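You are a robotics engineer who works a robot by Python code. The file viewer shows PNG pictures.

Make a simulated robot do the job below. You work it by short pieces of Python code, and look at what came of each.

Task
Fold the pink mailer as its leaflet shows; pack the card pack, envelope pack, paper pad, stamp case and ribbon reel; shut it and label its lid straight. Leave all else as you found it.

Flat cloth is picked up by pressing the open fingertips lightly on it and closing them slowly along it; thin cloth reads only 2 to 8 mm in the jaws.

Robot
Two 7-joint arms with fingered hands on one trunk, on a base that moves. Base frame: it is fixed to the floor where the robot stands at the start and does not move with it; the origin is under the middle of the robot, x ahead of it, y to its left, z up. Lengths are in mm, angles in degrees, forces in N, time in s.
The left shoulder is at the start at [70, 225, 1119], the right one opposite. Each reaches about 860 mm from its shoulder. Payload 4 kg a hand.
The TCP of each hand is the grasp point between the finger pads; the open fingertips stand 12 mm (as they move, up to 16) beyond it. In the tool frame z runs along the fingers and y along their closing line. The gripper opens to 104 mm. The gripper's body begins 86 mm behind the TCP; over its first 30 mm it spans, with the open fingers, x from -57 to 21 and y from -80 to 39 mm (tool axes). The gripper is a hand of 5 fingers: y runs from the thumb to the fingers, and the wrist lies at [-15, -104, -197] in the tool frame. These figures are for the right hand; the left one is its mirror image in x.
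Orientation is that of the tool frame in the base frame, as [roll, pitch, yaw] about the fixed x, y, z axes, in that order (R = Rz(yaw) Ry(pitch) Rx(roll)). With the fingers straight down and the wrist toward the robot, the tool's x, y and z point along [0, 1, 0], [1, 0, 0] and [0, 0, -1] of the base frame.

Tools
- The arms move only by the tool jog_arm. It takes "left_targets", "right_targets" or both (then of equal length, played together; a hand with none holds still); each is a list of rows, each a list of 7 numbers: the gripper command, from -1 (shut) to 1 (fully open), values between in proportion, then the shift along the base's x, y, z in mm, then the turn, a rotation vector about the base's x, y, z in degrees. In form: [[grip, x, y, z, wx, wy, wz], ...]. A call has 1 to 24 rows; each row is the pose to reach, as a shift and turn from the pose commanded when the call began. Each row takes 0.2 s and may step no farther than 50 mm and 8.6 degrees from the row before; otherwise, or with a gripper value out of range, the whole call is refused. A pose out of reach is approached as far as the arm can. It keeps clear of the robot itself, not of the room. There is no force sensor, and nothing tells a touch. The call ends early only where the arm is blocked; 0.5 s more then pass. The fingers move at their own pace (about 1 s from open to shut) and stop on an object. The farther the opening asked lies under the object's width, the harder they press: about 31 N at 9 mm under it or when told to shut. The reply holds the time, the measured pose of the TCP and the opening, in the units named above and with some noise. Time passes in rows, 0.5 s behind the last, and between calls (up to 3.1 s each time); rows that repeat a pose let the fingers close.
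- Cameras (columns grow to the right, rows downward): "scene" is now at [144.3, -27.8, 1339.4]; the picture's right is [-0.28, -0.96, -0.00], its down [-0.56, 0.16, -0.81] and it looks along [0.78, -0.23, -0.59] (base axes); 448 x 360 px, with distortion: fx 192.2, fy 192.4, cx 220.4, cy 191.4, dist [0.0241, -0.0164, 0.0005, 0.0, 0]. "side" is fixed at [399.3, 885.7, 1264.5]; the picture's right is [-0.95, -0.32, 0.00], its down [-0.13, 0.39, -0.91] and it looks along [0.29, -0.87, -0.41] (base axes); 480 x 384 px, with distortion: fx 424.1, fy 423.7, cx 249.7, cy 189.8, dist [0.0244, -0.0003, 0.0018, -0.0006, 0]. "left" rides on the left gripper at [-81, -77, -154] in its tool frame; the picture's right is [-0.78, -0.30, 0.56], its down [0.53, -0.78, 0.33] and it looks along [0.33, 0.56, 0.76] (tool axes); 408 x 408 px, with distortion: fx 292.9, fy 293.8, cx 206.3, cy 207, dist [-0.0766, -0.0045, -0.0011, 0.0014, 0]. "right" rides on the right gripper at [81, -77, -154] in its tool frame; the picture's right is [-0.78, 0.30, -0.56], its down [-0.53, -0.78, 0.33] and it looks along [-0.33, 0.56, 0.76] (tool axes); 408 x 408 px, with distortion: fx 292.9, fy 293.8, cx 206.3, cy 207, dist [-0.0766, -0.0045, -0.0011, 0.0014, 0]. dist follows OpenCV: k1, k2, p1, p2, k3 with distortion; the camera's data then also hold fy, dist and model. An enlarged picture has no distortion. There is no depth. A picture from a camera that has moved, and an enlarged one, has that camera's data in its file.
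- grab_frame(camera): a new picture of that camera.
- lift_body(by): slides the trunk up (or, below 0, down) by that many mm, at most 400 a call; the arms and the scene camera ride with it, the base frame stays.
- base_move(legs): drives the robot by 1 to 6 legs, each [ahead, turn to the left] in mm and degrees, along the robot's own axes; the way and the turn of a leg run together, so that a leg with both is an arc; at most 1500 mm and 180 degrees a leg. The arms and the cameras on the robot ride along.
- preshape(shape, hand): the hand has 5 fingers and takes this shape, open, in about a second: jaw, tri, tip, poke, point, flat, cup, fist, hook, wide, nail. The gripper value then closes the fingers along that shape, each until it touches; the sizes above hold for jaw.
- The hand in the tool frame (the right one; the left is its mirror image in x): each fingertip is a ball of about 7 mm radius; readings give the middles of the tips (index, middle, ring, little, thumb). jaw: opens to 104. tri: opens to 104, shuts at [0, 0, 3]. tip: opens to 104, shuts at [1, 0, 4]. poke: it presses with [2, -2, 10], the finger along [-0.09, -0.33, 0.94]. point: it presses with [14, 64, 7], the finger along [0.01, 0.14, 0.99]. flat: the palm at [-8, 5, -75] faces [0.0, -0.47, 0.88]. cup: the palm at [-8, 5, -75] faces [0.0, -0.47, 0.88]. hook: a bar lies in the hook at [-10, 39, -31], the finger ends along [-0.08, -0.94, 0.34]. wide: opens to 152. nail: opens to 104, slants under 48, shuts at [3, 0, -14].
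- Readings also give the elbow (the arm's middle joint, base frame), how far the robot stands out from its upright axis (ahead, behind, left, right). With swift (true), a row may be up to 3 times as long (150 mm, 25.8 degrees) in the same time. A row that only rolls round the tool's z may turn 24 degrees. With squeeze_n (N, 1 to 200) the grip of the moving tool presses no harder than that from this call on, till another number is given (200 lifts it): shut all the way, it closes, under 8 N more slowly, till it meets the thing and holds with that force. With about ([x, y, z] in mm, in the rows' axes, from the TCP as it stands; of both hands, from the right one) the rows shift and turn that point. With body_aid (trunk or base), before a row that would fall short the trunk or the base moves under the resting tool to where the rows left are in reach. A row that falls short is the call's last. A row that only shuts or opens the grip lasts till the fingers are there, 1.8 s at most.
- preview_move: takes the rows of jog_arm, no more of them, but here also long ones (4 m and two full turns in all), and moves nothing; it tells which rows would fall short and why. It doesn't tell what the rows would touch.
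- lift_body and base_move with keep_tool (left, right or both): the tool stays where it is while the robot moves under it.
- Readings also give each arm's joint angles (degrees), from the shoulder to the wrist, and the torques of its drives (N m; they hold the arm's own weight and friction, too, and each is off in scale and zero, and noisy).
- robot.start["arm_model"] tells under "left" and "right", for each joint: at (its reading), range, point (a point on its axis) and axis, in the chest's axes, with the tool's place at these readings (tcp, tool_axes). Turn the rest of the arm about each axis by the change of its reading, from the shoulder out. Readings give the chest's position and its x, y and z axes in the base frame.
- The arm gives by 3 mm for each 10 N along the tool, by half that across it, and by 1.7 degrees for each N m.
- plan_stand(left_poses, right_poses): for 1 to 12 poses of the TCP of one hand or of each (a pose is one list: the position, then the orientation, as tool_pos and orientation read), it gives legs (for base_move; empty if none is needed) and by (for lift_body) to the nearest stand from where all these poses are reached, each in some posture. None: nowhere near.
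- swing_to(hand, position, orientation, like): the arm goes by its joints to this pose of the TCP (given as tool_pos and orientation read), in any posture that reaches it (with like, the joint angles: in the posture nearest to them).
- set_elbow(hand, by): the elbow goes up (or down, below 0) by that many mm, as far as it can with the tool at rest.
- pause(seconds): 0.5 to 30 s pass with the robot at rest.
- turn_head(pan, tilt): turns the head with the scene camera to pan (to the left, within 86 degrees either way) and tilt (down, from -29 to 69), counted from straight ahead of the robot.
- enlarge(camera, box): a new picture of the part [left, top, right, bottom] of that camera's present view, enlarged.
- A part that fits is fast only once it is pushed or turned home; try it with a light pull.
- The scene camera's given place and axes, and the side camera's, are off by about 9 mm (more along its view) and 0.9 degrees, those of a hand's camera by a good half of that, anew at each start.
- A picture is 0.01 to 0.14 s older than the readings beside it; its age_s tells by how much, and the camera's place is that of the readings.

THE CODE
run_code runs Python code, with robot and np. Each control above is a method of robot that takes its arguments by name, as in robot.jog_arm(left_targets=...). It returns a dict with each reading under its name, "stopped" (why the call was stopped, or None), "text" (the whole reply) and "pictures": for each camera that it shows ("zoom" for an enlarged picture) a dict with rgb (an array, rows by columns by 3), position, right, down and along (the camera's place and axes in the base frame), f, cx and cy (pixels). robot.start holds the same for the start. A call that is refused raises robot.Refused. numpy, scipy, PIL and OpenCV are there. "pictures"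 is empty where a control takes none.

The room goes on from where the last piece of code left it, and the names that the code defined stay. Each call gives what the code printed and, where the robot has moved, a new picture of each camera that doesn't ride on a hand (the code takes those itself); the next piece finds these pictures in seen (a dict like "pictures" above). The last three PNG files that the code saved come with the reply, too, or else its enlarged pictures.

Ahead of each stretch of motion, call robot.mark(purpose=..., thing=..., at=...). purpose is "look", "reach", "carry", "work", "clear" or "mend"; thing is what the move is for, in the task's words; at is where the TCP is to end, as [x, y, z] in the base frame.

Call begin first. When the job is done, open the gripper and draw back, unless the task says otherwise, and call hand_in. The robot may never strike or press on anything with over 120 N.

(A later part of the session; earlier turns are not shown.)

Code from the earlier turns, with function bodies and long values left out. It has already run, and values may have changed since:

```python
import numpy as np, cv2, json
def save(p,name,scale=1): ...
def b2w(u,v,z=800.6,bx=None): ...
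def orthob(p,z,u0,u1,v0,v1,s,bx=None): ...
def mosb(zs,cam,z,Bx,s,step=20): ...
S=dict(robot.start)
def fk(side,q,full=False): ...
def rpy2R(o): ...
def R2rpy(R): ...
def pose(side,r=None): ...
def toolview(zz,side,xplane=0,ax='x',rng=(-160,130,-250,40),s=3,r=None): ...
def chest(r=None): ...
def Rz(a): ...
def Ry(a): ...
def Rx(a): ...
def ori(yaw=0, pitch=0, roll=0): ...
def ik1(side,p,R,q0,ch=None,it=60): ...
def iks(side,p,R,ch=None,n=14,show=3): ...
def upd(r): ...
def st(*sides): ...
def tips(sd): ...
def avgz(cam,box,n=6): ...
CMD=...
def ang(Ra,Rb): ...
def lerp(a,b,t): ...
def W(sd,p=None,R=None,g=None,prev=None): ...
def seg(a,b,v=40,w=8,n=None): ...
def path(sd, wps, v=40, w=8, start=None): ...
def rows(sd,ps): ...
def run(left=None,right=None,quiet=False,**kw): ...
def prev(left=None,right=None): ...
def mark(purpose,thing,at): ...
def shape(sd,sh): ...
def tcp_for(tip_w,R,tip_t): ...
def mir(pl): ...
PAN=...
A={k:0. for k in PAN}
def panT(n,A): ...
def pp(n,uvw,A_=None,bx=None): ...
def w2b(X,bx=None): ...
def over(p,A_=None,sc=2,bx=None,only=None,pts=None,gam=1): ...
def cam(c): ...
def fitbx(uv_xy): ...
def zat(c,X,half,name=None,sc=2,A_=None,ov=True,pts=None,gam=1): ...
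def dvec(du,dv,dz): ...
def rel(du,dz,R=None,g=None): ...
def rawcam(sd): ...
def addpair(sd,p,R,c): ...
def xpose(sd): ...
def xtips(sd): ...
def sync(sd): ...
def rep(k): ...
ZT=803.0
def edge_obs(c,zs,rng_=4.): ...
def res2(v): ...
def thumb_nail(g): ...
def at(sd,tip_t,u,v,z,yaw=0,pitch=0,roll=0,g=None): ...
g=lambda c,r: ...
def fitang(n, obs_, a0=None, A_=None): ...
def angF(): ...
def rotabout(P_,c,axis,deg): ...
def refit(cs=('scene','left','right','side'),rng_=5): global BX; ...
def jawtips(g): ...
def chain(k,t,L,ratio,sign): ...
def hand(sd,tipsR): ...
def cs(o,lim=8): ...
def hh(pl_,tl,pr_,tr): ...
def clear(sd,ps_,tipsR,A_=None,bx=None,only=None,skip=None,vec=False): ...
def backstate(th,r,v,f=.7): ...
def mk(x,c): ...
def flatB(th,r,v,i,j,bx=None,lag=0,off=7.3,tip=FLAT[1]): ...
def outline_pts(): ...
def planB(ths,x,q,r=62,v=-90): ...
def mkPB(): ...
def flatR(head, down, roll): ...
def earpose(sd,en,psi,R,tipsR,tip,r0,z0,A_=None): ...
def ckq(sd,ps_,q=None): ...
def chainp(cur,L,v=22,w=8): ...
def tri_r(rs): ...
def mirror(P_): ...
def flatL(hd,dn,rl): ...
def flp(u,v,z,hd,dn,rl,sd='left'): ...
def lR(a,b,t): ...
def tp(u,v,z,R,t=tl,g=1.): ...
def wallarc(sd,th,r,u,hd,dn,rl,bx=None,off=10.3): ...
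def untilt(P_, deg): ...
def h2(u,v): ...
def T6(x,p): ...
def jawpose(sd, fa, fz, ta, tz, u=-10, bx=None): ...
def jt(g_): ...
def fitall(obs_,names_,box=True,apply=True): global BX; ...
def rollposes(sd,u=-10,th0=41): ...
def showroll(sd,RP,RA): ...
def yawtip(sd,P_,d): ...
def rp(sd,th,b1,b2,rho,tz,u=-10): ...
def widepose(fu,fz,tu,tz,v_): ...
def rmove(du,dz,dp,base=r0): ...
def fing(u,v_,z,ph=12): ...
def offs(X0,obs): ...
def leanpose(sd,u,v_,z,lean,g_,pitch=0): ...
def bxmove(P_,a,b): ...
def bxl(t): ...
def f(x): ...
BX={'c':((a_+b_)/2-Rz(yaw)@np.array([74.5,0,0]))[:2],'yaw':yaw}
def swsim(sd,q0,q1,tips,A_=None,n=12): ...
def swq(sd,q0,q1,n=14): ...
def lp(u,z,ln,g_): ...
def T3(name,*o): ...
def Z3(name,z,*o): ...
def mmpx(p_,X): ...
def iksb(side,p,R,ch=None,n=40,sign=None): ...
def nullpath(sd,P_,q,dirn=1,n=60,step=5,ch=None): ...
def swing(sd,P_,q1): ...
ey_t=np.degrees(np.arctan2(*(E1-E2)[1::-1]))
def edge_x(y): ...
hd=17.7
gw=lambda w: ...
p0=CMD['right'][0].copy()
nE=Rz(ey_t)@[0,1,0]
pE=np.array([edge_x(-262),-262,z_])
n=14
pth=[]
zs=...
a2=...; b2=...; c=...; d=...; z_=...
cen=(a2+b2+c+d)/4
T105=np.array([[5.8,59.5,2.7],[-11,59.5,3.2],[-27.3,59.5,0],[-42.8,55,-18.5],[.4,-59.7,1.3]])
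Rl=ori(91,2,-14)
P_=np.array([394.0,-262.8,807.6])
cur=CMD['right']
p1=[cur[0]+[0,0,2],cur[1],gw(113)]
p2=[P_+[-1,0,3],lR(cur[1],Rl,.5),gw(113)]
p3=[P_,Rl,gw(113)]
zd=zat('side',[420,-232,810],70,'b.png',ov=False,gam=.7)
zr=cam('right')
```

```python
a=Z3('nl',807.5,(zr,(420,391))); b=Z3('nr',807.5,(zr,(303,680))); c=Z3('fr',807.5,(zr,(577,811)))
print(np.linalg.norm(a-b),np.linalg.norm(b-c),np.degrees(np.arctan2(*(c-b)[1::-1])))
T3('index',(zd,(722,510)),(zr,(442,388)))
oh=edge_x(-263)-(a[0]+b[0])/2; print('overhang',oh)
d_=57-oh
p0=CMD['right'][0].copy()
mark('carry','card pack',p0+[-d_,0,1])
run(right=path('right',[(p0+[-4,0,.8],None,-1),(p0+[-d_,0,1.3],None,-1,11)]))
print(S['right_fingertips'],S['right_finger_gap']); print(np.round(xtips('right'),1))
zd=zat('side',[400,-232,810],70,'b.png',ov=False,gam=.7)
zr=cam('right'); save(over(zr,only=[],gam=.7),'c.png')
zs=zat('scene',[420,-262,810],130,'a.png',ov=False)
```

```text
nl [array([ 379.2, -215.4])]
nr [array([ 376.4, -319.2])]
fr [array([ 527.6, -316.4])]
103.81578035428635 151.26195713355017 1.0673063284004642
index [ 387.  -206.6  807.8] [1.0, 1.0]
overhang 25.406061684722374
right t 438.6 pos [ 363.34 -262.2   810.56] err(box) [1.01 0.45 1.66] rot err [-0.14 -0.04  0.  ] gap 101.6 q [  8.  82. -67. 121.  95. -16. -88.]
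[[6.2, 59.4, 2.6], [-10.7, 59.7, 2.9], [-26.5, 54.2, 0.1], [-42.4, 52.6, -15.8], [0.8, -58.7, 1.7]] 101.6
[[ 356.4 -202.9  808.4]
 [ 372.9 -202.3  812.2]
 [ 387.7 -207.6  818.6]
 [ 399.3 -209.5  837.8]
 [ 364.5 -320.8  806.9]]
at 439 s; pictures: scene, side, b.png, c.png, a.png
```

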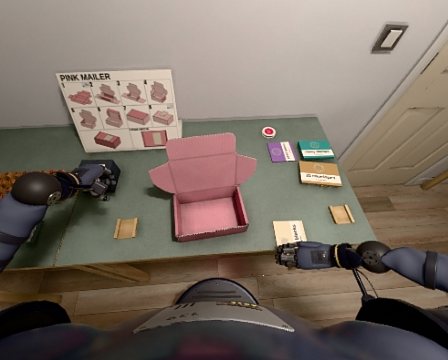

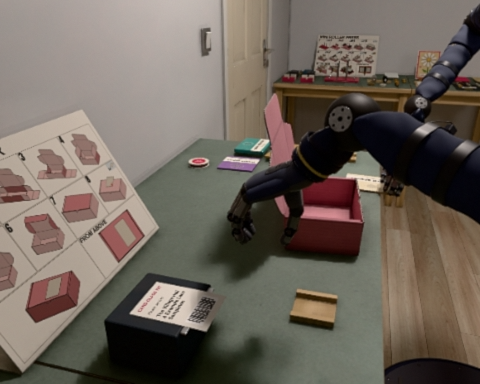

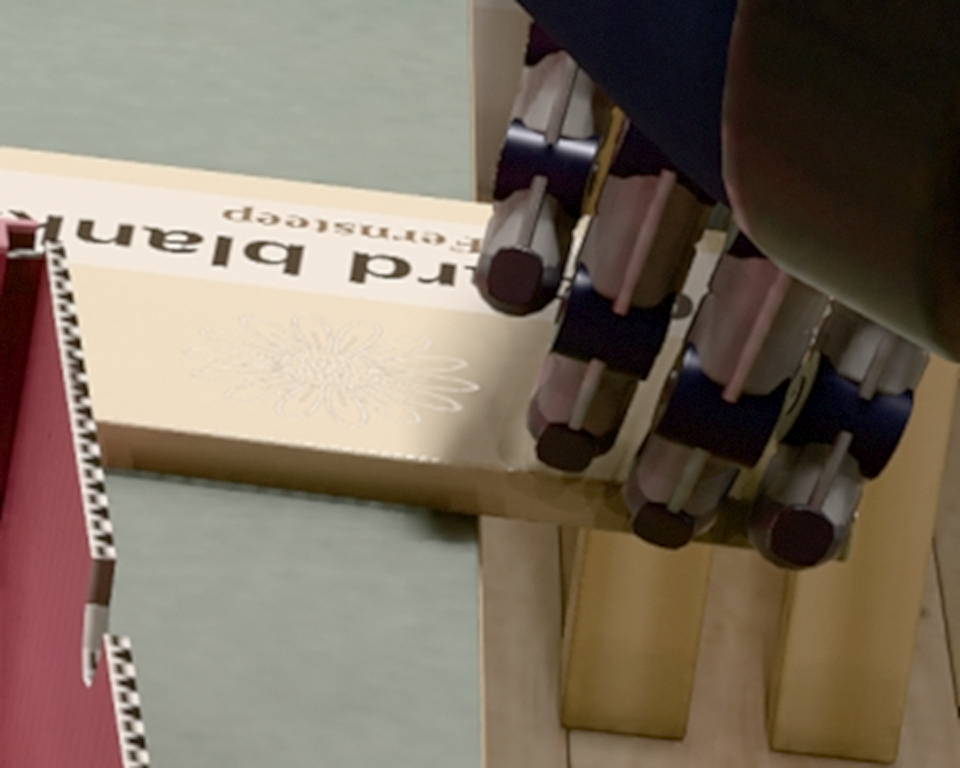

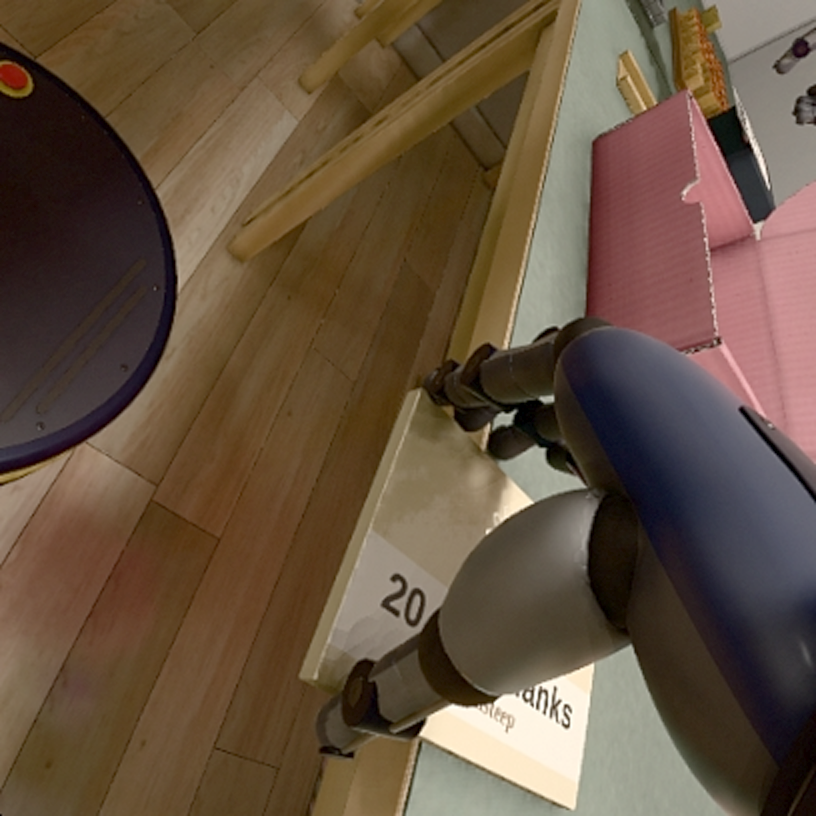

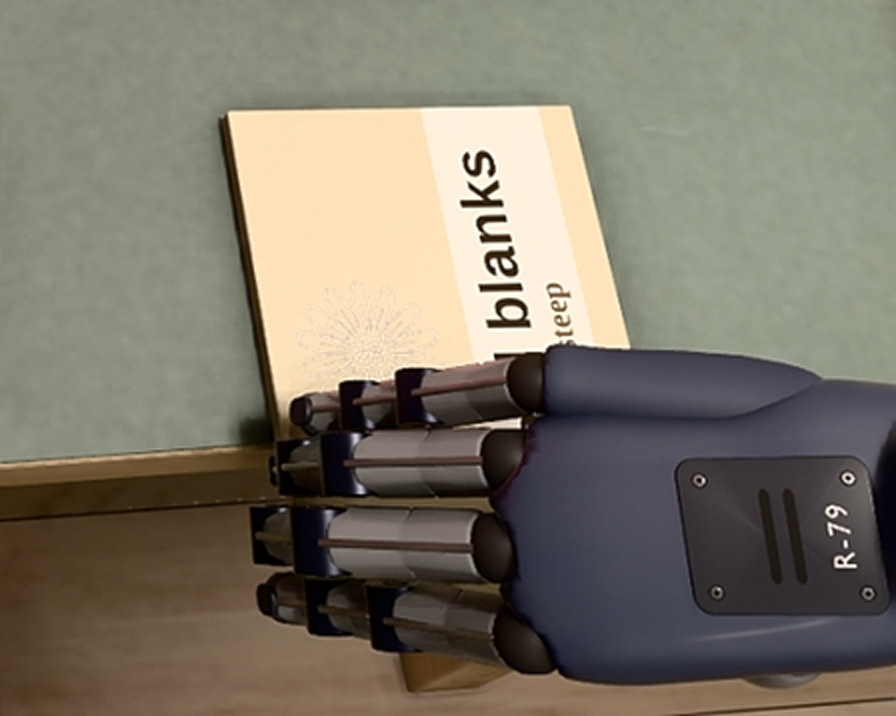

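```python
Rl=ori(91,1,7.5)
P_=np.array([363.8,-262.4,804.0])
print(np.round(P_+[0,0,1.2]+T105@Rl.T,1))
cur=CMD['right']
p1=[cur[0],cur[1],gw(118)]
pth=[p1,p1]+[[np.r_[P_[:2],z_],lR(cur[1],Rl,t_),gw(118)] for z_,t_ in ((809,.36),(808,.72),(805,1),(804,1))]+[[P_,Rl,-1]]
mark('mend','card pack',P_)
run(right=pth,squeeze_n=25)
print(S['right_fingertips'],S['right_finger_gap']); print(np.round(xtips('right'),1))
zd=zat('side',[400,-232,810],70,'b.png',ov=False,gam=.7)
zr=cam('right'); save(over(zr,only=[],gam=.7),'c.png')
```

```text
[[ 356.8 -203.   804.3]
 [ 373.4 -202.7  801.6]
 [ 390.  -202.4  802.7]
 [ 407.8 -207.   818.9]
 [ 364.1 -322.1  802.9]]
right t 442.2 pos [ 363.19 -263.09  804.22] err(box) [-0.71 -0.59  0.22] rot err [ 0.05 -0.16  0.17] gap 108.0 q [ 16.  74. -64. 112. 100. -43. -76.]
[[5.8, 58.3, 3.0], [-10.9, 55.6, 3.8], [-27.6, 56.1, 0.4], [-43.1, 54.1, -17.5], [0.3, -65.3, -1.3]] 108.0
[[ 356.  -204.9  803. ]
 [ 372.5 -207.2  800.1]
 [ 389.5 -206.4  801.3]
 [ 407.2 -208.4  817.1]
 [ 364.2 -328.4  804.4]]
at 442 s; pictures: scene, side, b.png, c.png
```

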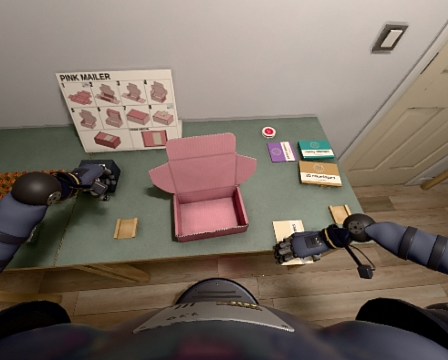

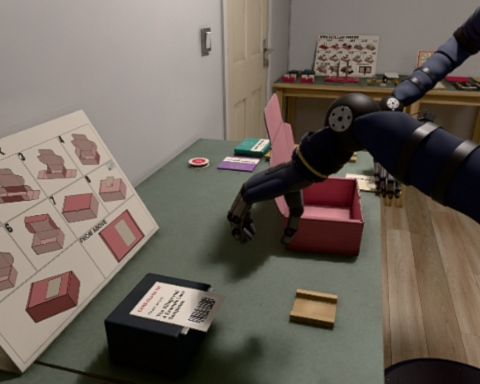

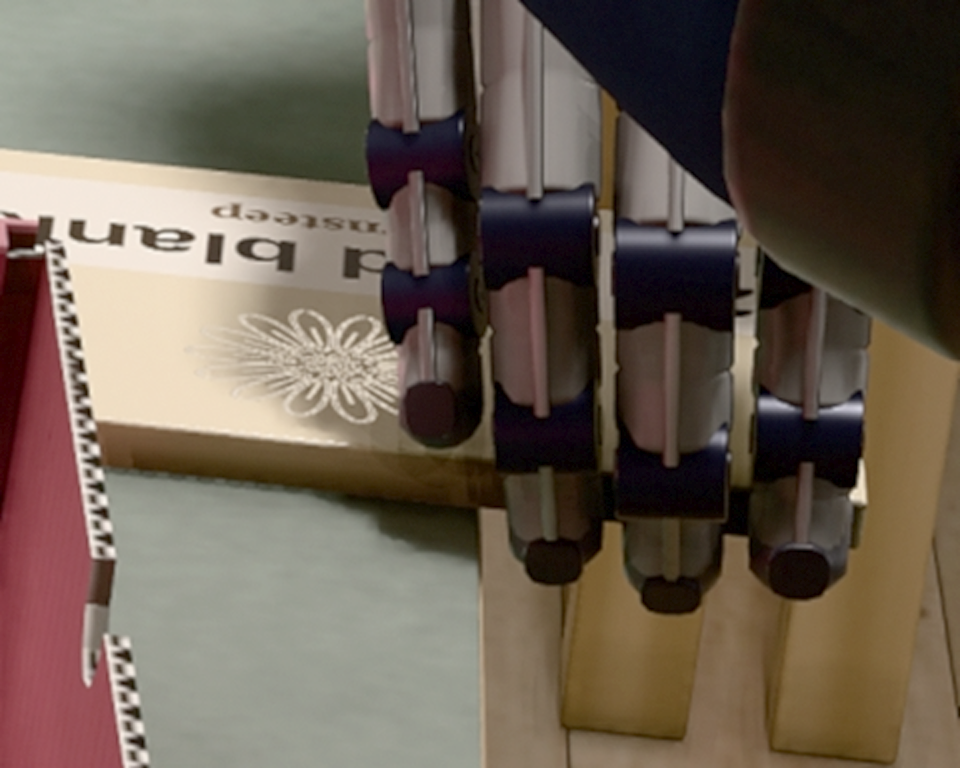

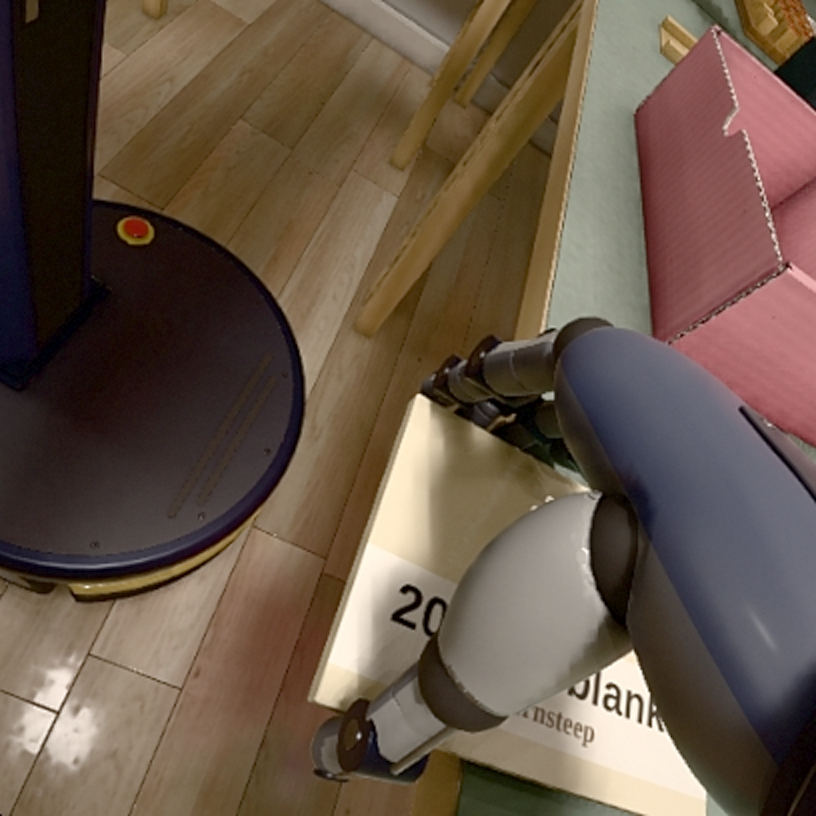

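```python
p0=CMD['right'][0].copy()
mark('carry','card pack',p0+[10,0,16])
run(right=path('right',[(p0+[0,0,3],None,-1),(p0+[0,0,8],None,-1),(p0+[2,0,13],None,-1),(p0+[12,0,18],None,-1)]))
print(S['right_fingertips'],S['right_finger_gap']); print(np.round(xtips('right'),1))
zd=zat('side',[420,-232,820],90,'b.png',ov=False,gam=.7)
zr2=cam('right'); save(over(zr2,only=[],gam=.7),'c.png')
zs=zat('scene',[430,-262,820],130,'a.png',ov=False)
```

```text
right t 443.5 pos [ 375.52 -263.52  821.36] err(box) [-0.45 -1.06 -0.64] rot err [ 0.06 -0.06  0.1 ] gap 94.7 q [ 18.  74. -63. 113. 101. -46. -74.]
[[6.0, 57.1, 3.1], [-10.9, 55.6, 3.8], [-27.6, 56.1, 0.4], [-43.4, 56.3, -18.8], [1.1, -60.2, 0.8]] 94.7
[[ 368.2 -206.5  820.1]
 [ 384.9 -207.7  817.2]
 [ 401.9 -206.9  818.4]
 [ 420.  -206.7  835.4]
 [ 375.3 -323.7  819.6]]
at 444 s; pictures: scene, side, b.png, c.png, a.png
```

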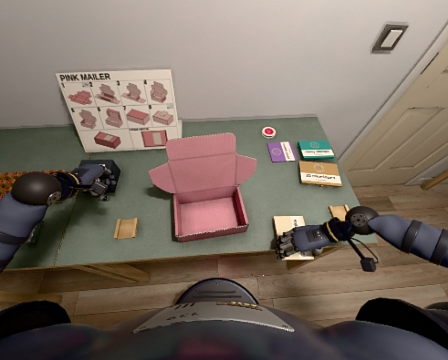

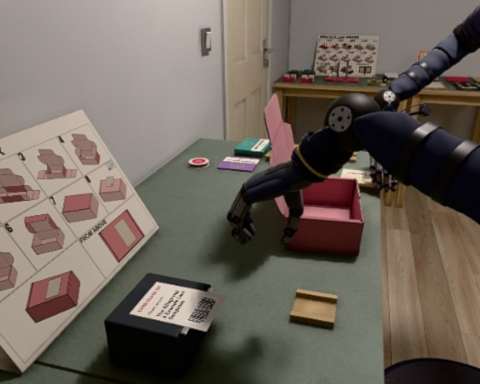

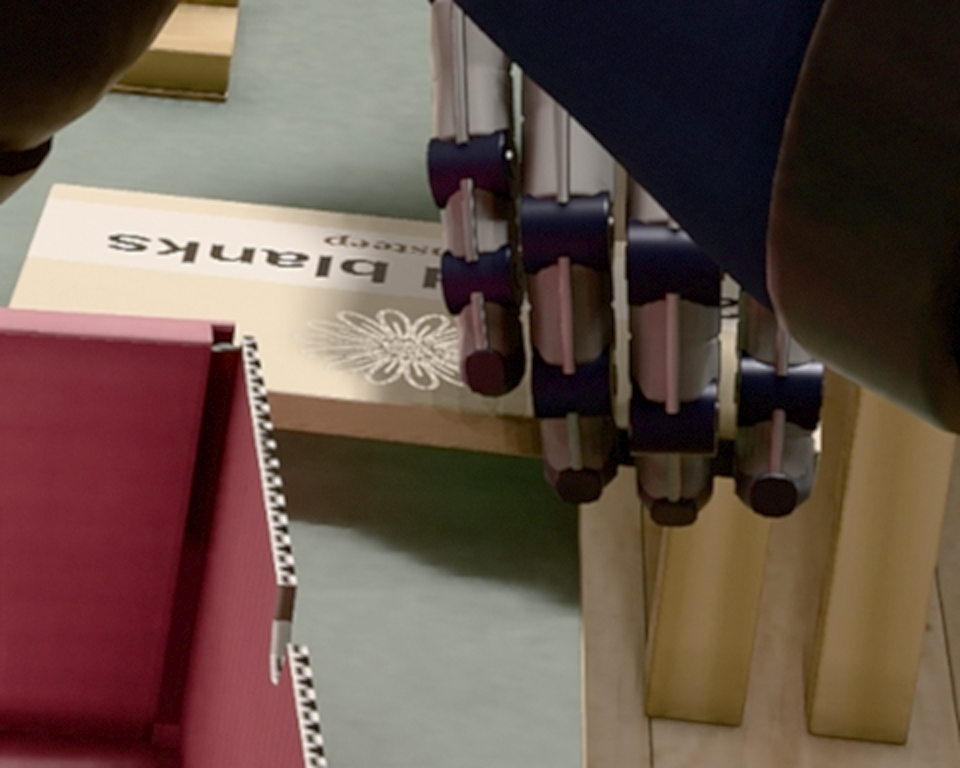

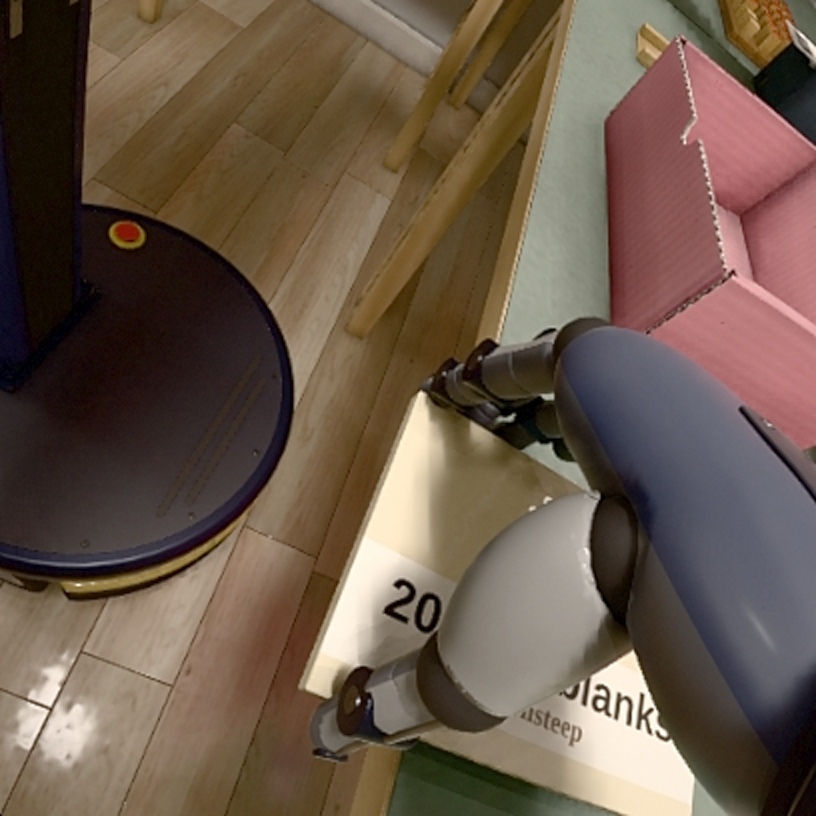

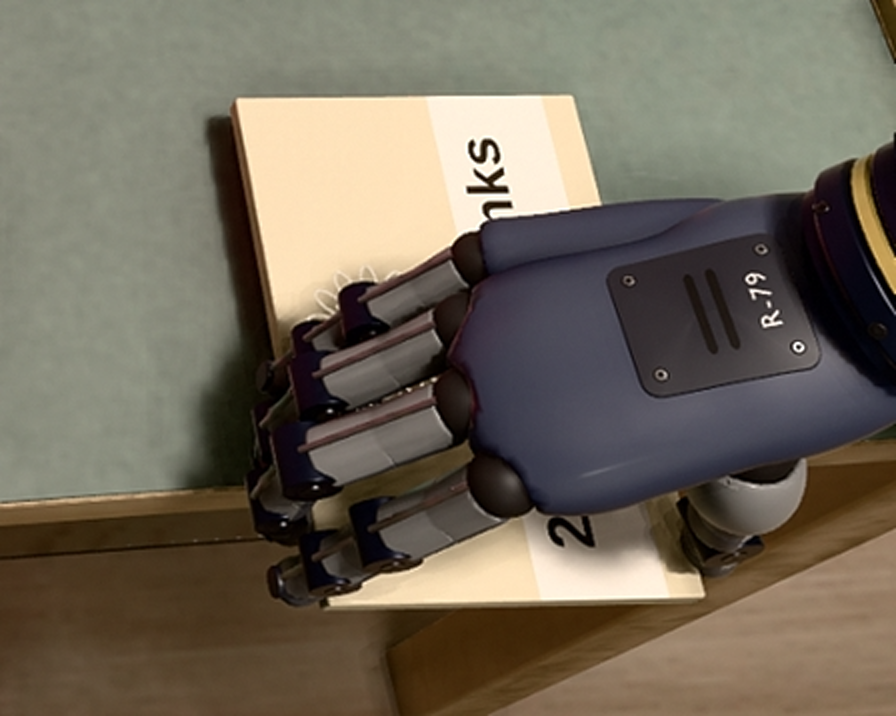

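```python
pT,RT=xpose('right')
cs_=[T3('nl',(zs,(326,604)),(zr2,(420,392))),T3('nr',(zs,(704,597)),(zr2,(302,688))),T3('fr',(zs,(573,95)),(zd,(53,184)))]
ct=[(c-pT)@RT for c in cs_]; print(np.round(ct,1))
def boxpts(c0,e1,e2,th,n=9):
    nn=np.cross(e1,e2); nn/=np.linalg.norm(nn); nn*=np.sign(nn[2])
    out=[]
    for t in np.linspace(0,1,n):
        for a,b in ((t,0),(t,1),(0,t),(1,t)):
            for k in (0,1): out.append(c0+a*e1+b*e2+k*th*nn)
    return np.array(out)
def pclear(X,A_=None,only=None):
    Xb=w2b(X); out={}
    for n in (only or PAN):
        R,t=panT(n,{**A,**(A_ or {})}); L=(Xb-t)@R; a=np.array(PAN[n][2],float); b=np.roll(a,-1,0); e=b-a
        q=L[:,None,:2]-a[None]; tt=np.clip((q*e).sum(2)/(e*e).sum(1),0,1); de=np.linalg.norm(q-tt[...,None]*e,axis=2).min(1)
        with np.errstate(all='ignore'):
            ins=(((a[:,1]>L[:,None,1])!=(b[:,1]>L[:,None,1]))&(L[:,None,0]<e[:,0]*(L[:,None,1]-a[:,1])/e[:,1]+a[:,0])).sum(1)%2==1
        de[ins]=0; d=np.hypot(de,np.maximum(0,np.abs(L[:,2]+1.5)-1.5)); out[n]=(d.min(),'item')
    return out
e1=ct[0]-ct[1]; e2=ct[2]-ct[1]; IT=boxpts(ct[1],e1,e2,8); icen=ct[1]+e1/2+e2/2; print('centre in tool',icen,np.linalg.norm(e1),np.linalg.norm(e2))
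TG=np.array(S['right_fingertips'])
Rp=Rz(BX['yaw'])@ori(0,1,7.5)
Hv=[b2w(-6,57,900),Rp,-1]
cur=CMD['right']
m1=[np.array([420,-240,880.]),lR(cur[1],Rp,.22),-1]; m2=[np.array([468,-130,905.]),lR(cur[1],Rp,.66),-1]; m3=[np.array([492,0,905.]),lR(cur[1],Rp,.95),-1]
pth=chainp(cur,[m1,m2,m3,Hv],32,7.5)
for P_ in pth: print(np.round(P_[0]),cs(clear('right',P_,TG),22),'|',cs(pclear(IT@P_[1].T+P_[0]),25))
print(ckq('right',pth)[::4]); print(hh(CMD['left'],jt(-.2),Hv,TG))
prev(right=pth)
```

```text
nl [ 362.1 -213.   819.6] [0.3, 0.3]
nr [ 362.6 -319.7  816.2] [1.0, 1.0]
fr [ 511.9 -315.9  821.2] [0.1, 0.1]
[[  12.1   50.7    4.3]
 [  13.2  -56.     5.9]
 [-134.3  -54.7  -18.4]]
centre in tool [-61.07  -2.    -7.03] 106.76746348971537 149.46559223805752
[ 391. -255.  841.]  | 
[ 405. -247.  861.]  | 
[ 420. -240.  880.]  | 
[ 430. -218.  885.]  | 
[ 439. -196.  890.]  | 
[ 449. -174.  895.] oR:21(indextip) sR:21(indextip) | oR:23(item) sR:24(item)
[ 458. -152.  900.] eFR:20(indextip) oR:16(indextip) sR:15(indextip) iR:18(indextip) | eFR:19(item) oR:14(item) sR:14(item) iR:18(item)
[ 468. -130.  905.] oR:18(middletip) sR:17(middletip) iR:19(indextip) | F:23(item) eFR:21(item) oR:18(item) sR:16(item) iR:18(item)
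[ 473. -104.  905.] oR:18(ringtip) sR:15(middletip) iR:17(middletip) | F:17(item) eFR:19(item) oR:17(item) sR:15(item) iR:17(item)
[478. -78. 905.] oR:21(ringtip) sR:18(ringtip) iR:19(ringtip) | F:17(item) oR:20(item) sR:19(item) iR:21(item)
[482. -52. 905.]  | F:16(item) eFR:24(item) oR:21(item) sR:19(item) iR:21(item)
[487. -26. 905.]  | F:16(item) eFR:20(item) oR:18(item) sR:19(item) iR:20(item)
[492.   0. 905.] F:21(thumbtip) | F:17(item) eFR:22(item) oR:19(item) sR:18(item) iR:20(item)
[495.  26. 903.] F:19(thumbtip) | F:14(item) eFR:20(item) oR:18(item) sR:16(item) iR:18(item)
[498.  51. 902.] F:16(thumbtip) | F:13(item) eFR:21(item) oR:19(item) sR:16(item) iR:17(item)
[501.  77. 900.] F:16(thumbtip) lid:19(middle) | F:17(item)
[(True, array([ 20.,  76., -62., 116., 100., -44., -66.])), (True, array([ 24.,  73., -60., 127.,  70., -37., -11.])), (True, array([ 20.,  51., -56., 133.,  28., -61.,  40.])), (True, array([ 21.,  23., -61., 126.,   3., -86.,  57.]))]
96(camera-camera)
every row is in reach
at 444 s; pictures: scene, side
```

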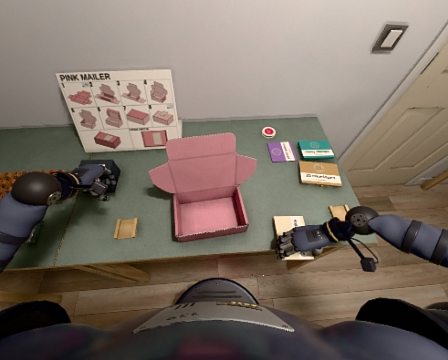

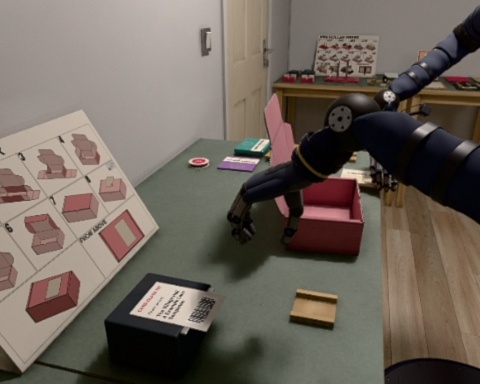

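```python
for m in (m2,m3): m[0][2]=914
m1[0][2]=885
pth=chainp(cur,[m1,m2,m3,Hv],32,7.5)
mark('carry','card pack',Hv[0])
run(right=pth)
print(S['right_fingertips'],S['right_finger_gap']); print(np.round(w2b(xtips('right')),1))
zd=zat('side',b2w(0,30,880),130,'b.png',gam=.7)
zr2=cam('right'); save(over(zr2,gam=.7),'c.png')
zs=zat('scene',b2w(0,0,870),150,'a.png')
```

```text
right t 447.2 pos [499.31  74.82 901.32] err(box) [-2.49 -1.87  1.32] rot err [-0.35  0.05  0.18] gap 0.3 q [ 24.   9. -66. 114.  -3. -91.  62.]
[[6.3, 7.5, 3.7], [-10.2, 2.2, 2.5], [-27.1, 3.8, -0.6], [-43.2, 5.5, -12.0], [-0.1, 1.1, 0.7]] 0.3
[[ -1.   61.8  95.6]
 [ -6.2  45.3  94.6]
 [ -4.6  28.2  95.6]
 [ -3.   10.8 104.9]
 [ -7.4  55.1  97.6]]
at 447 s; pictures: scene, side, b.png, c.png, a.png
```

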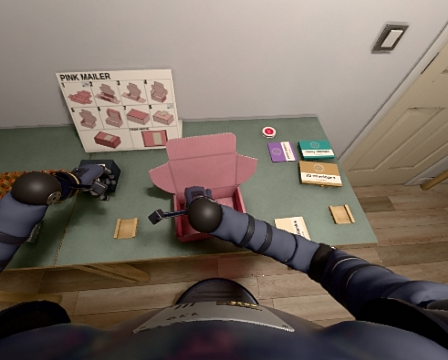

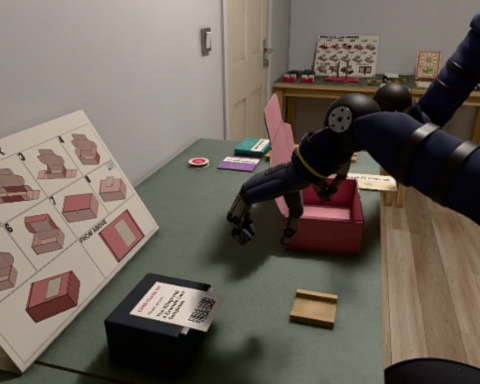

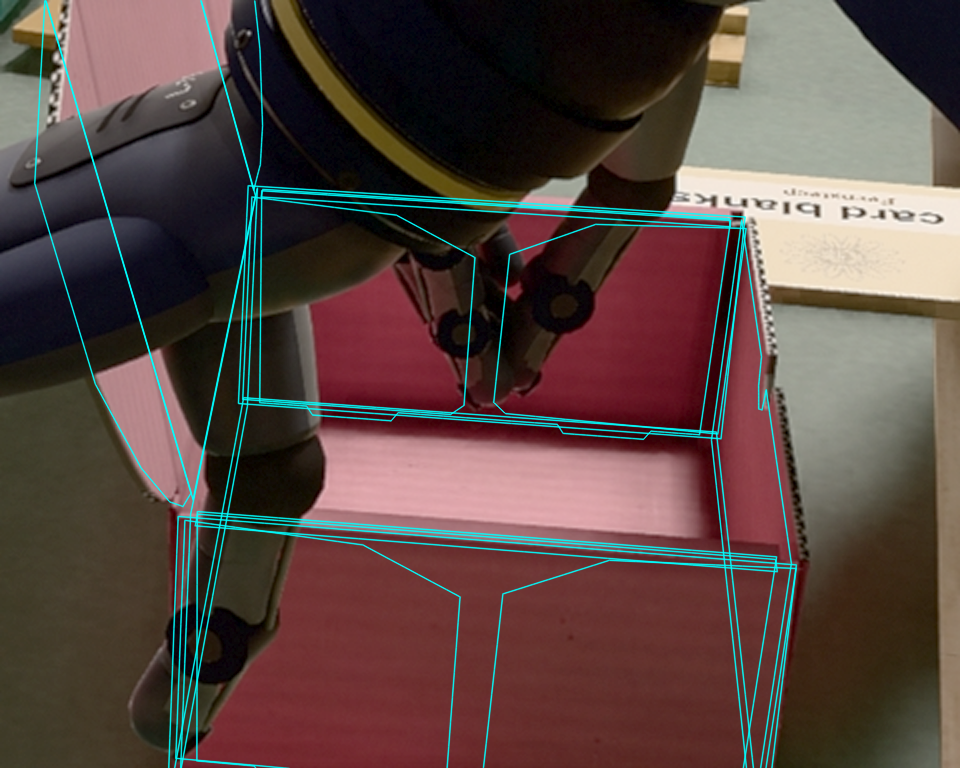

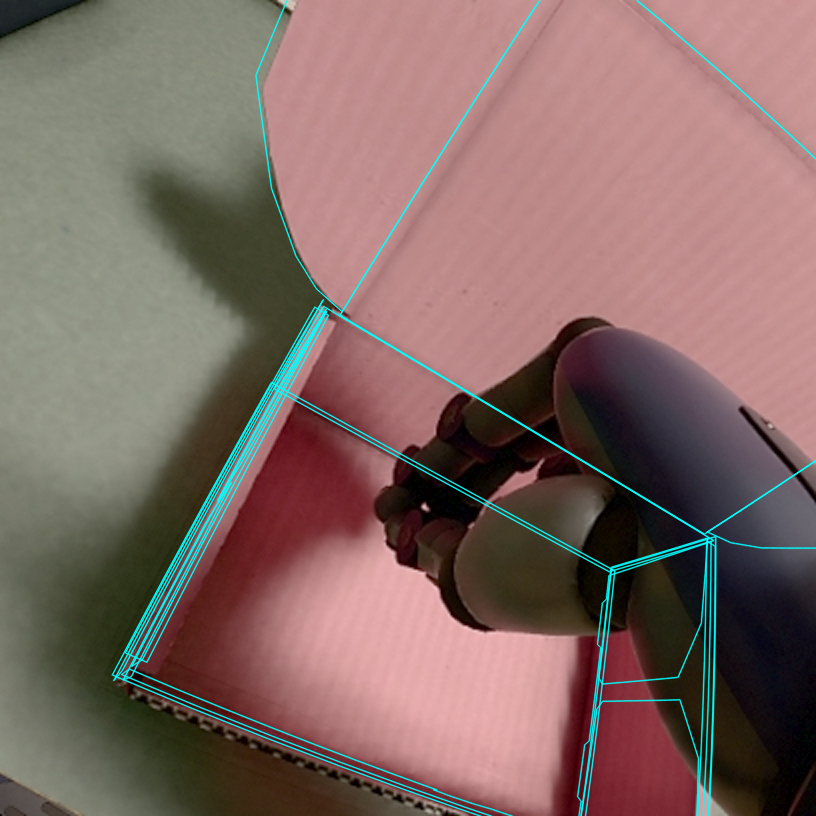

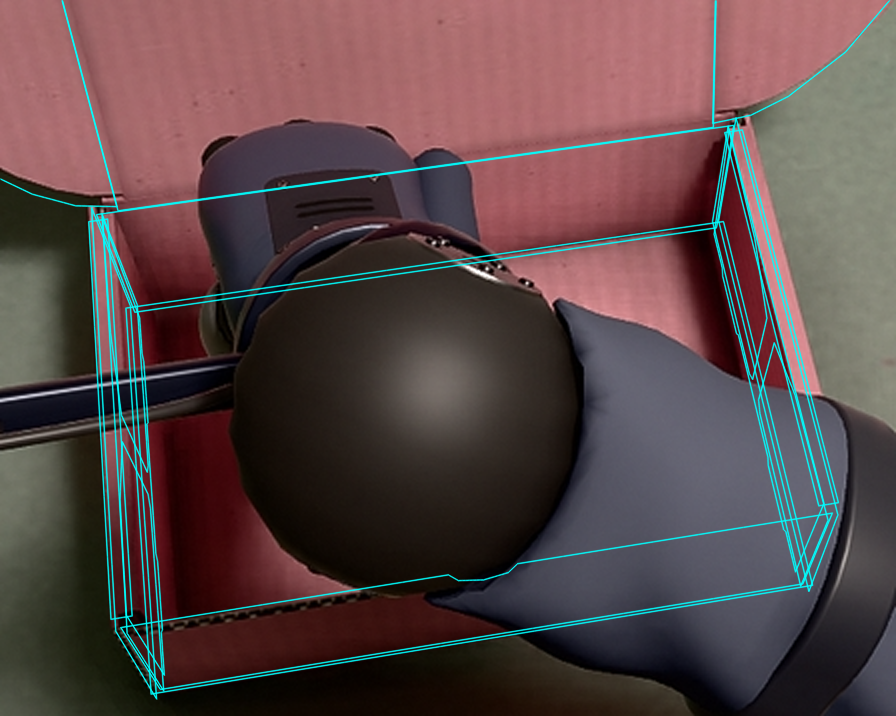

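```python
zs=zat('scene',[440,-262,808],120,'a.png',ov=False)
zd=zat('side',[420,-262,808],90,'b.png',ov=False)
obs=[(zr2,h2(124,686),'oL',(-76,191.5,-1.5)),(zr2,h2(343,320),'lid',(150,105.5,0))]
```

```text
at 447 s; pictures: a.png, b.png
```

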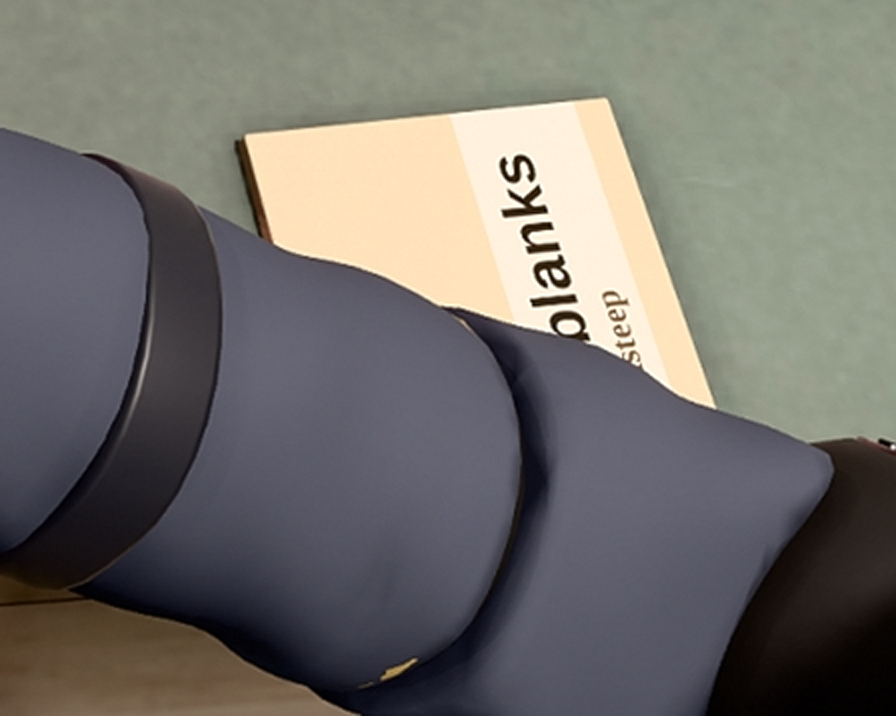

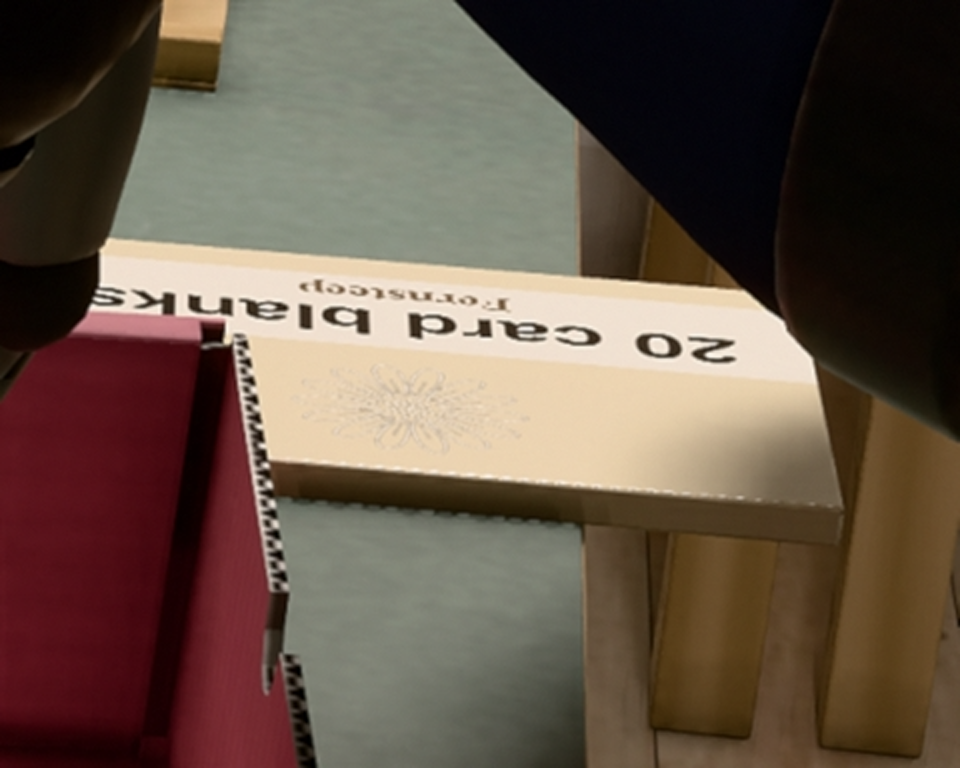

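```python
c=Z3('far-left',807.5,(zs,(245,134))); d=Z3('far-right',807.5,(zs,(607,98))); a=Z3('near-left',807.5,(zd,(841,507)))
e2=(c-d)/np.linalg.norm(c-d); e1=np.array([e2[1],-e2[0],0]); print(np.linalg.norm(c-d),np.degrees(np.arctan2(e1[1],e1[0])),c-e1*148)
cC=(c+d)/2-e1*74; nr=cC-e1*74; print(cC,nr,edge_x(nr[1])-nr[0])
cp,cR=chest()
for hd_,pit in ((5,60),(5,70),(5,80)):
    p_=nr+e1*26-[0,0,4]
    o=iksb('right',p_,ori(hd_,pit,0),None,50)
    print(hd_,pit,[('%.0f'%a[0],np.round(a[1]).astype(int).tolist(),np.round(a[2]).astype(int).tolist()) for a in o[:1]],[('%.0f'%a[0],np.round(a[1]).astype(int).tolist(),np.round(a[2]).astype(int).tolist()) for a in o if a[1][5]*o[0][1][5]<0][:1])
# laying: heading 90, far end at v=+78 on the floor
for al in (15,20,25,30,35,40,45):
    v_=78-124*np.cos(np.radians(al)); z_=124*np.sin(np.radians(al))+4
    row=[]
    for pit in (25,35,45,55,65):
        P_=at('right',[0,0,2],0,v_,ZT+z_,90,pit,0,-1); o=clear('right',P_,jt(-.85)); k=min(o,key=lambda k:o[k][0]); row.append('%d:%.0f(%s) rel %d'%(pit,o[k][0],o[k][1],90-al-pit))
    print(al,round(v_),round(z_),row)
```

```text
far-left [array([ 506.3, -214.9])]
far-right [array([ 516.2, -320. ])]
near-left [array([ 356.7, -230. ])]
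105.53725207579653 5.393580079633778 [ 358.92 -228.8   807.5 ]
[ 437.55 -274.38  807.5 ] [ 363.88 -281.33  807.5 ] 40.36296962094934
5 60 [('38', [-26, 49, -53, 91, 65, 77, -32], [88, -465, 1070])] [('27', [-14, 53, -71, 91, -107, -85, 145], [130, -478, 1072])]
5 70 [('35', [-30, 39, -40, 81, 48, 80, -21], [57, -421, 1041])] [('20', [-18, 46, -62, 81, -118, -90, 152], [109, -449, 1045])]
5 80 [('33', [-33, 14, -5, 69, 10, 82, 4], [18, -302, 1000])] [('15', [-15, 39, -61, 69, -124, -100, 157], [115, -420, 1019])]
15 -42 36 ['25:4(thumbbase) rel 50', '35:-8(thumbbase) rel 40', '45:-14(thumbbase) rel 30', '55:-14(thumbbase) rel 20', '65:-13(thumbbase) rel 10']
20 -39 46 ['25:11(thumbbase) rel 45', '35:1(thumbbase) rel 35', '45:-11(thumbbase) rel 25', '55:-14(thumbbase) rel 15', '65:-14(thumbbase) rel 5']
25 -34 56 ['25:20(thumbbase) rel 40', '35:10(thumbbase) rel 30', '45:-1(thumbbase) rel 20', '55:-14(thumbbase) rel 10', '65:-14(thumbbase) rel 0']
30 -29 66 ['25:25(littletip) rel 35', '35:20(thumbbase) rel 25', '45:9(thumbbase) rel 15', '55:-3(thumbbase) rel 5', '65:-14(thumbbase) rel -5']
35 -24 75 ['25:28(littletip) rel 30', '35:28(littletip) rel 20', '45:20(thumbbase) rel 10', '55:8(thumbbase) rel 0', '65:-6(thumbbase) rel -10']
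40 -17 84 ['25:30(littletip) rel 25', '35:31(littletip) rel 15', '45:31(littletip) rel 5', '55:18(thumbbase) rel -5', '65:5(thumbbase) rel -15']
45 -10 92 ['25:33(littletip) rel 20', '35:33(littletip) rel 10', '45:33(littletip) rel 0', '55:29(thumbbase) rel -10', '65:14(thumbbase) rel -20']
at 447 s; pictures: none, as the robot has not moved
```

```python
def simq(sd,pth,q=None,sub=3,start=None):
    q=np.array(S[sd+'_joint angles']) if q is None else np.array(q,float); out=[]; cur=start or CMD[sd]
    for P_ in pth:
        for k in range(1,sub+1):
            X=lerp(cur,P_,k/sub); q,ok=ik1(sd,X[0],X[1],q)
        out.append((ok,q.copy())); cur=P_
    return out
hd=5.4; ex=Rz(hd)@[1,0,0]; ey=Rz(hd)@[0,1,0]
PIT=66
Rpin=ori(hd,PIT,0)
Ppin=[np.r_[(nr+ex*22+ey*5)[:2],803.5],Rpin,-.2]
Ppre=[Ppin[0]-ex*45+[0,0,2],Rpin,-.2]
cur=CMD['right']
for (wx,wy,wz,wh,wp_) in [(430,-130,905,7,15),(430,-200,905,7,15),(420,-240,890,5,10),(420,-240,890,5,30),(400,-250,880,15,20),(400,-250,880,-5,20)]:
    m1=[np.array([wx,wy,wz],float),ori(wh,wp_,2),-.5]; m2=[np.array([350,-278,835.]),ori(hd,52,0),-.2]
    pth=chainp(cur,[m1,m2,Ppre,Ppin],40,8)
    o=simq('right',pth); i=np.argmin([abs(q[5]) for _,q in o])
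    print((wx,wy,wz,wh,wp_),all(a for a,_ in o),len(pth),'min',np.round(o[i][1]),'end',np.round(o[-1][1]),'maxstep',np.round(max(np.abs(o[k+1][1]-o[k][1]).max() for k in range(len(o)-1))))
```

```text
(430, -130, 905, 7, 15) True 15 min [ -8.  63. -73. 134. -65. -67. 102.] end [ -11.   50.  -75.   85. -110.  -92.  147.] maxstep 19.0
(430, -200, 905, 7, 15) False 17 min [ -9.  70. -63. 140. -48. -61.  98.] end [ -15.   49.  -69.   85. -113.  -89.  148.] maxstep 22.0
(420, -240, 890, 5, 10) True 19 min [-11.  76. -59. 140. -41. -58. 100.] end [ -17.   49.  -66.   85. -114.  -88.  149.] maxstep 20.0
(420, -240, 890, 5, 30) True 16 min [ -8.  73. -68. 135. -62. -63. 112.] end [ -13.   50.  -73.   85. -111.  -91.  147.] maxstep 17.0
(400, -250, 880, 15, 20) True 18 min [-11.  82. -63. 137. -54. -48. 110.] end [ -16.   49.  -68.   85. -113.  -89.  148.] maxstep 15.0
(400, -250, 880, -5, 20) True 18 min [-13.  71. -69. 135. -61. -71. 113.] end [ -12.   50.  -73.   85. -111.  -91.  147.] maxstep 14.0
at 447 s; pictures: none, as the robot has not moved
```

```python
for wh1,wh2 in [(25,25),(35,30),(35,40),(45,35),(45,45),(55,40),(55,50)]:
  for wp1,wp2 in ((5,38),(0,30)):
    m0=[np.array([450,-130,905.]),ori((9+wh1)/2,wp1/2,2),-.7]
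    m1=[np.array([400,-245,872.]),ori(wh1,wp1,0),-.4]; m2=[np.array([352,-278,835.]),ori(wh2,wp2,0),-.2]
    pth=chainp(cur,[m0,m1,m2,Ppre,Ppin],40,8)
    o=simq('right',pth); i=np.argmin([abs(q[5]) for _,q in o])
    print((wh1,wh2,wp1,wp2),all(a for a,_ in o),len(pth),'min',i,np.round(o[i][1]),'end',np.round(o[-1][1]),'maxstep',np.round(max(np.abs(o[k+1][1]-o[k][1]).max() for k in range(len(o)-1))))
```

```text
(25, 25, 5, 38) True 22 min 10 [-11.  84. -57. 136. -39. -36.  94.] end [ -20.   48.  -61.   85. -117.  -86.  150.] maxstep 26.0
(25, 25, 0, 30) True 22 min 10 [ -9.  84. -56. 137. -27. -36.  85.] end [ -21.   47.  -60.   85. -117.  -86.  150.] maxstep 30.0
(35, 30, 5, 38) True 22 min 10 [ -9.  87. -57. 134. -41. -26.  93.] end [ -21.   47.  -60.   85. -117.  -86.  150.] maxstep 35.0
(35, 30, 0, 30) True 22 min 10 [ -7.  86. -57. 135. -25. -26.  80.] end [ -20.   48.  -61.   85. -117.  -86.  150.] maxstep 37.0
(35, 40, 5, 38) True 23 min 10 [ -9.  87. -56. 133. -42. -23.  94.] end [ -22.   47.  -58.   85. -118.  -85.  150.] maxstep 35.0
(35, 40, 0, 30) True 23 min 10 [ -6.  87. -57. 134. -24. -23.  78.] end [ -21.   47.  -59.   85. -118.  -85.  150.] maxstep 45.0
(45, 35, 5, 38) True 23 min 10 [ -7.  88. -56. 131. -43. -15.  92.] end [ -21.   47.  -60.   85. -118.  -85.  150.] maxstep 52.0
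(45, 35, 0, 30) True 22 min 10 [ -2.  88. -59. 133. -20. -17.  71.] end [ -20.   48.  -62.   85. -116.  -86.  150.] maxstep 51.0
(45, 45, 5, 38) True 24 min 10 [ -7.  88. -55. 131. -43. -13.  92.] end [ -23.   46.  -56.   85. -120.  -84.  151.] maxstep 53.0
(45, 45, 0, 30) True 23 min 10 [ -1.  88. -59. 132. -15. -14.  66.] end [ -22.   47.  -58.   85. -118.  -85.  150.] maxstep 67.0
(55, 40, 5, 38) True 23 min 10 [-17.  88. -43. 129. -37.  -5.  82.] end [ -35.   37.  -34.   85. -135.  -73.  159.] maxstep 79.0
(55, 40, 0, 30) True 24 min 11 [-12.  89. -52. 129. -64. -10. 108.] end [ -23.   47.  -57.   85. -119.  -84.  151.] maxstep 81.0
(55, 50, 5, 38) True 24 min 10 [-24.  87. -34. 128.  -8.  -2.  52.] end [-43.   6.   8.  85.  -6.  61.  14.] maxstep 50.0
(55, 50, 0, 30) True 24 min 10 [  9.  88. -66. 130.  20.  -7.  26.] end [-39.  -6.  23.  85. -26.  65.  29.] maxstep 79.0
at 447 s; pictures: none, as the robot has not moved
```

```python
for wpt,wh,wp_ in (([430,-190,900],15,5),([410,-240,880],25,10),([400,-260,880],35,15)):
    m1=[np.array(wpt,float),ori(wh,wp_,0),-.2]
    pth=chainp(cur,[[np.array([465,-70,905.]),ori(11,2,3),-.7],m1],40,8); ok,q0=simq('right',pth)[-1]
    for tgt,pit in (([325,-286,830],62),([335,-285,860],45)):
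        R_=ori(hd,pit,0); o=iksb('right',tgt,R_,None,50,1); o=[a for a in o if a[0]>10]
        best=sorted([(swq('right',q0,a[1])[1:],a[1],a[2]) for a in o],key=lambda a:a[0][0])
        b,q,el=best[0]; print(wpt,ok,np.round(q0),tgt,np.round(b),np.round(q),np.round(el))
print()
swsim('right',q0,q,jt(-.2),n=8)
```

```text
[430, -190, 900] True [  6.  66. -57. 144.  -2. -63.  66.] [325, -286, 830] [337. 829. 102.] [-54.  30. -13.  94.  30.  66. -11.] [ -46. -384. 1095.]
[430, -190, 900] True [  6.  66. -57. 144.  -2. -63.  66.] [335, -285, 860] [450. 860. 137.] [-21.  70. -76. 117.  83.  82. -46.] [ 134. -529. 1155.]
[410, -240, 880] True [ -5.  83. -57. 138. -23. -37.  82.] [325, -286, 830] [308. 830.  99.] [-55.  25.  -7.  94.  22.  63.  -6.] [ -60. -359. 1092.]
[410, -240, 880] True [ -5.  83. -57. 138. -23. -37.  82.] [335, -285, 860] [441. 851. 133.] [-15.  70. -83. 117.  84.  84. -47.] [ 145. -530. 1154.]
[400, -260, 880] True [-11.  90. -54. 133. -55. -24. 109.] [325, -286, 830] [300. 828.  91.] [-55.  10.   7.  94.  -0.  60.  12.] [ -79. -282. 1078.]
[400, -260, 880] True [-11.  90. -54. 133. -55. -24. 109.] [335, -285, 860] [453. 838. 132.] [-41.  66. -51. 117.  78.  73. -45.] [  89. -521. 1160.]

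0.00 [ 400. -260.  880.] el [ 184. -555. 1263.] 
0.12 [ 335. -240.  845.] el [ 178. -554. 1245.] table:46(littletip)
0.25 [ 280. -207.  839.] el [ 171. -552. 1229.] 
0.38 [ 249. -171.  854.] el [ 161. -549. 1214.] 
0.50 [ 246. -143.  880.] el [ 150. -545. 1200.] 
0.62 [ 270. -135.  901.] el [ 137. -540. 1187.] 
0.75 [ 306. -157.  907.] el [ 122. -535. 1176.] 
0.88 [ 335. -209.  892.] el [ 106. -528. 1167.] 
1.00 [ 335. -285.  860.] el [  89. -521. 1160.]
at 447 s; pictures: none, as the robot has not moved
```

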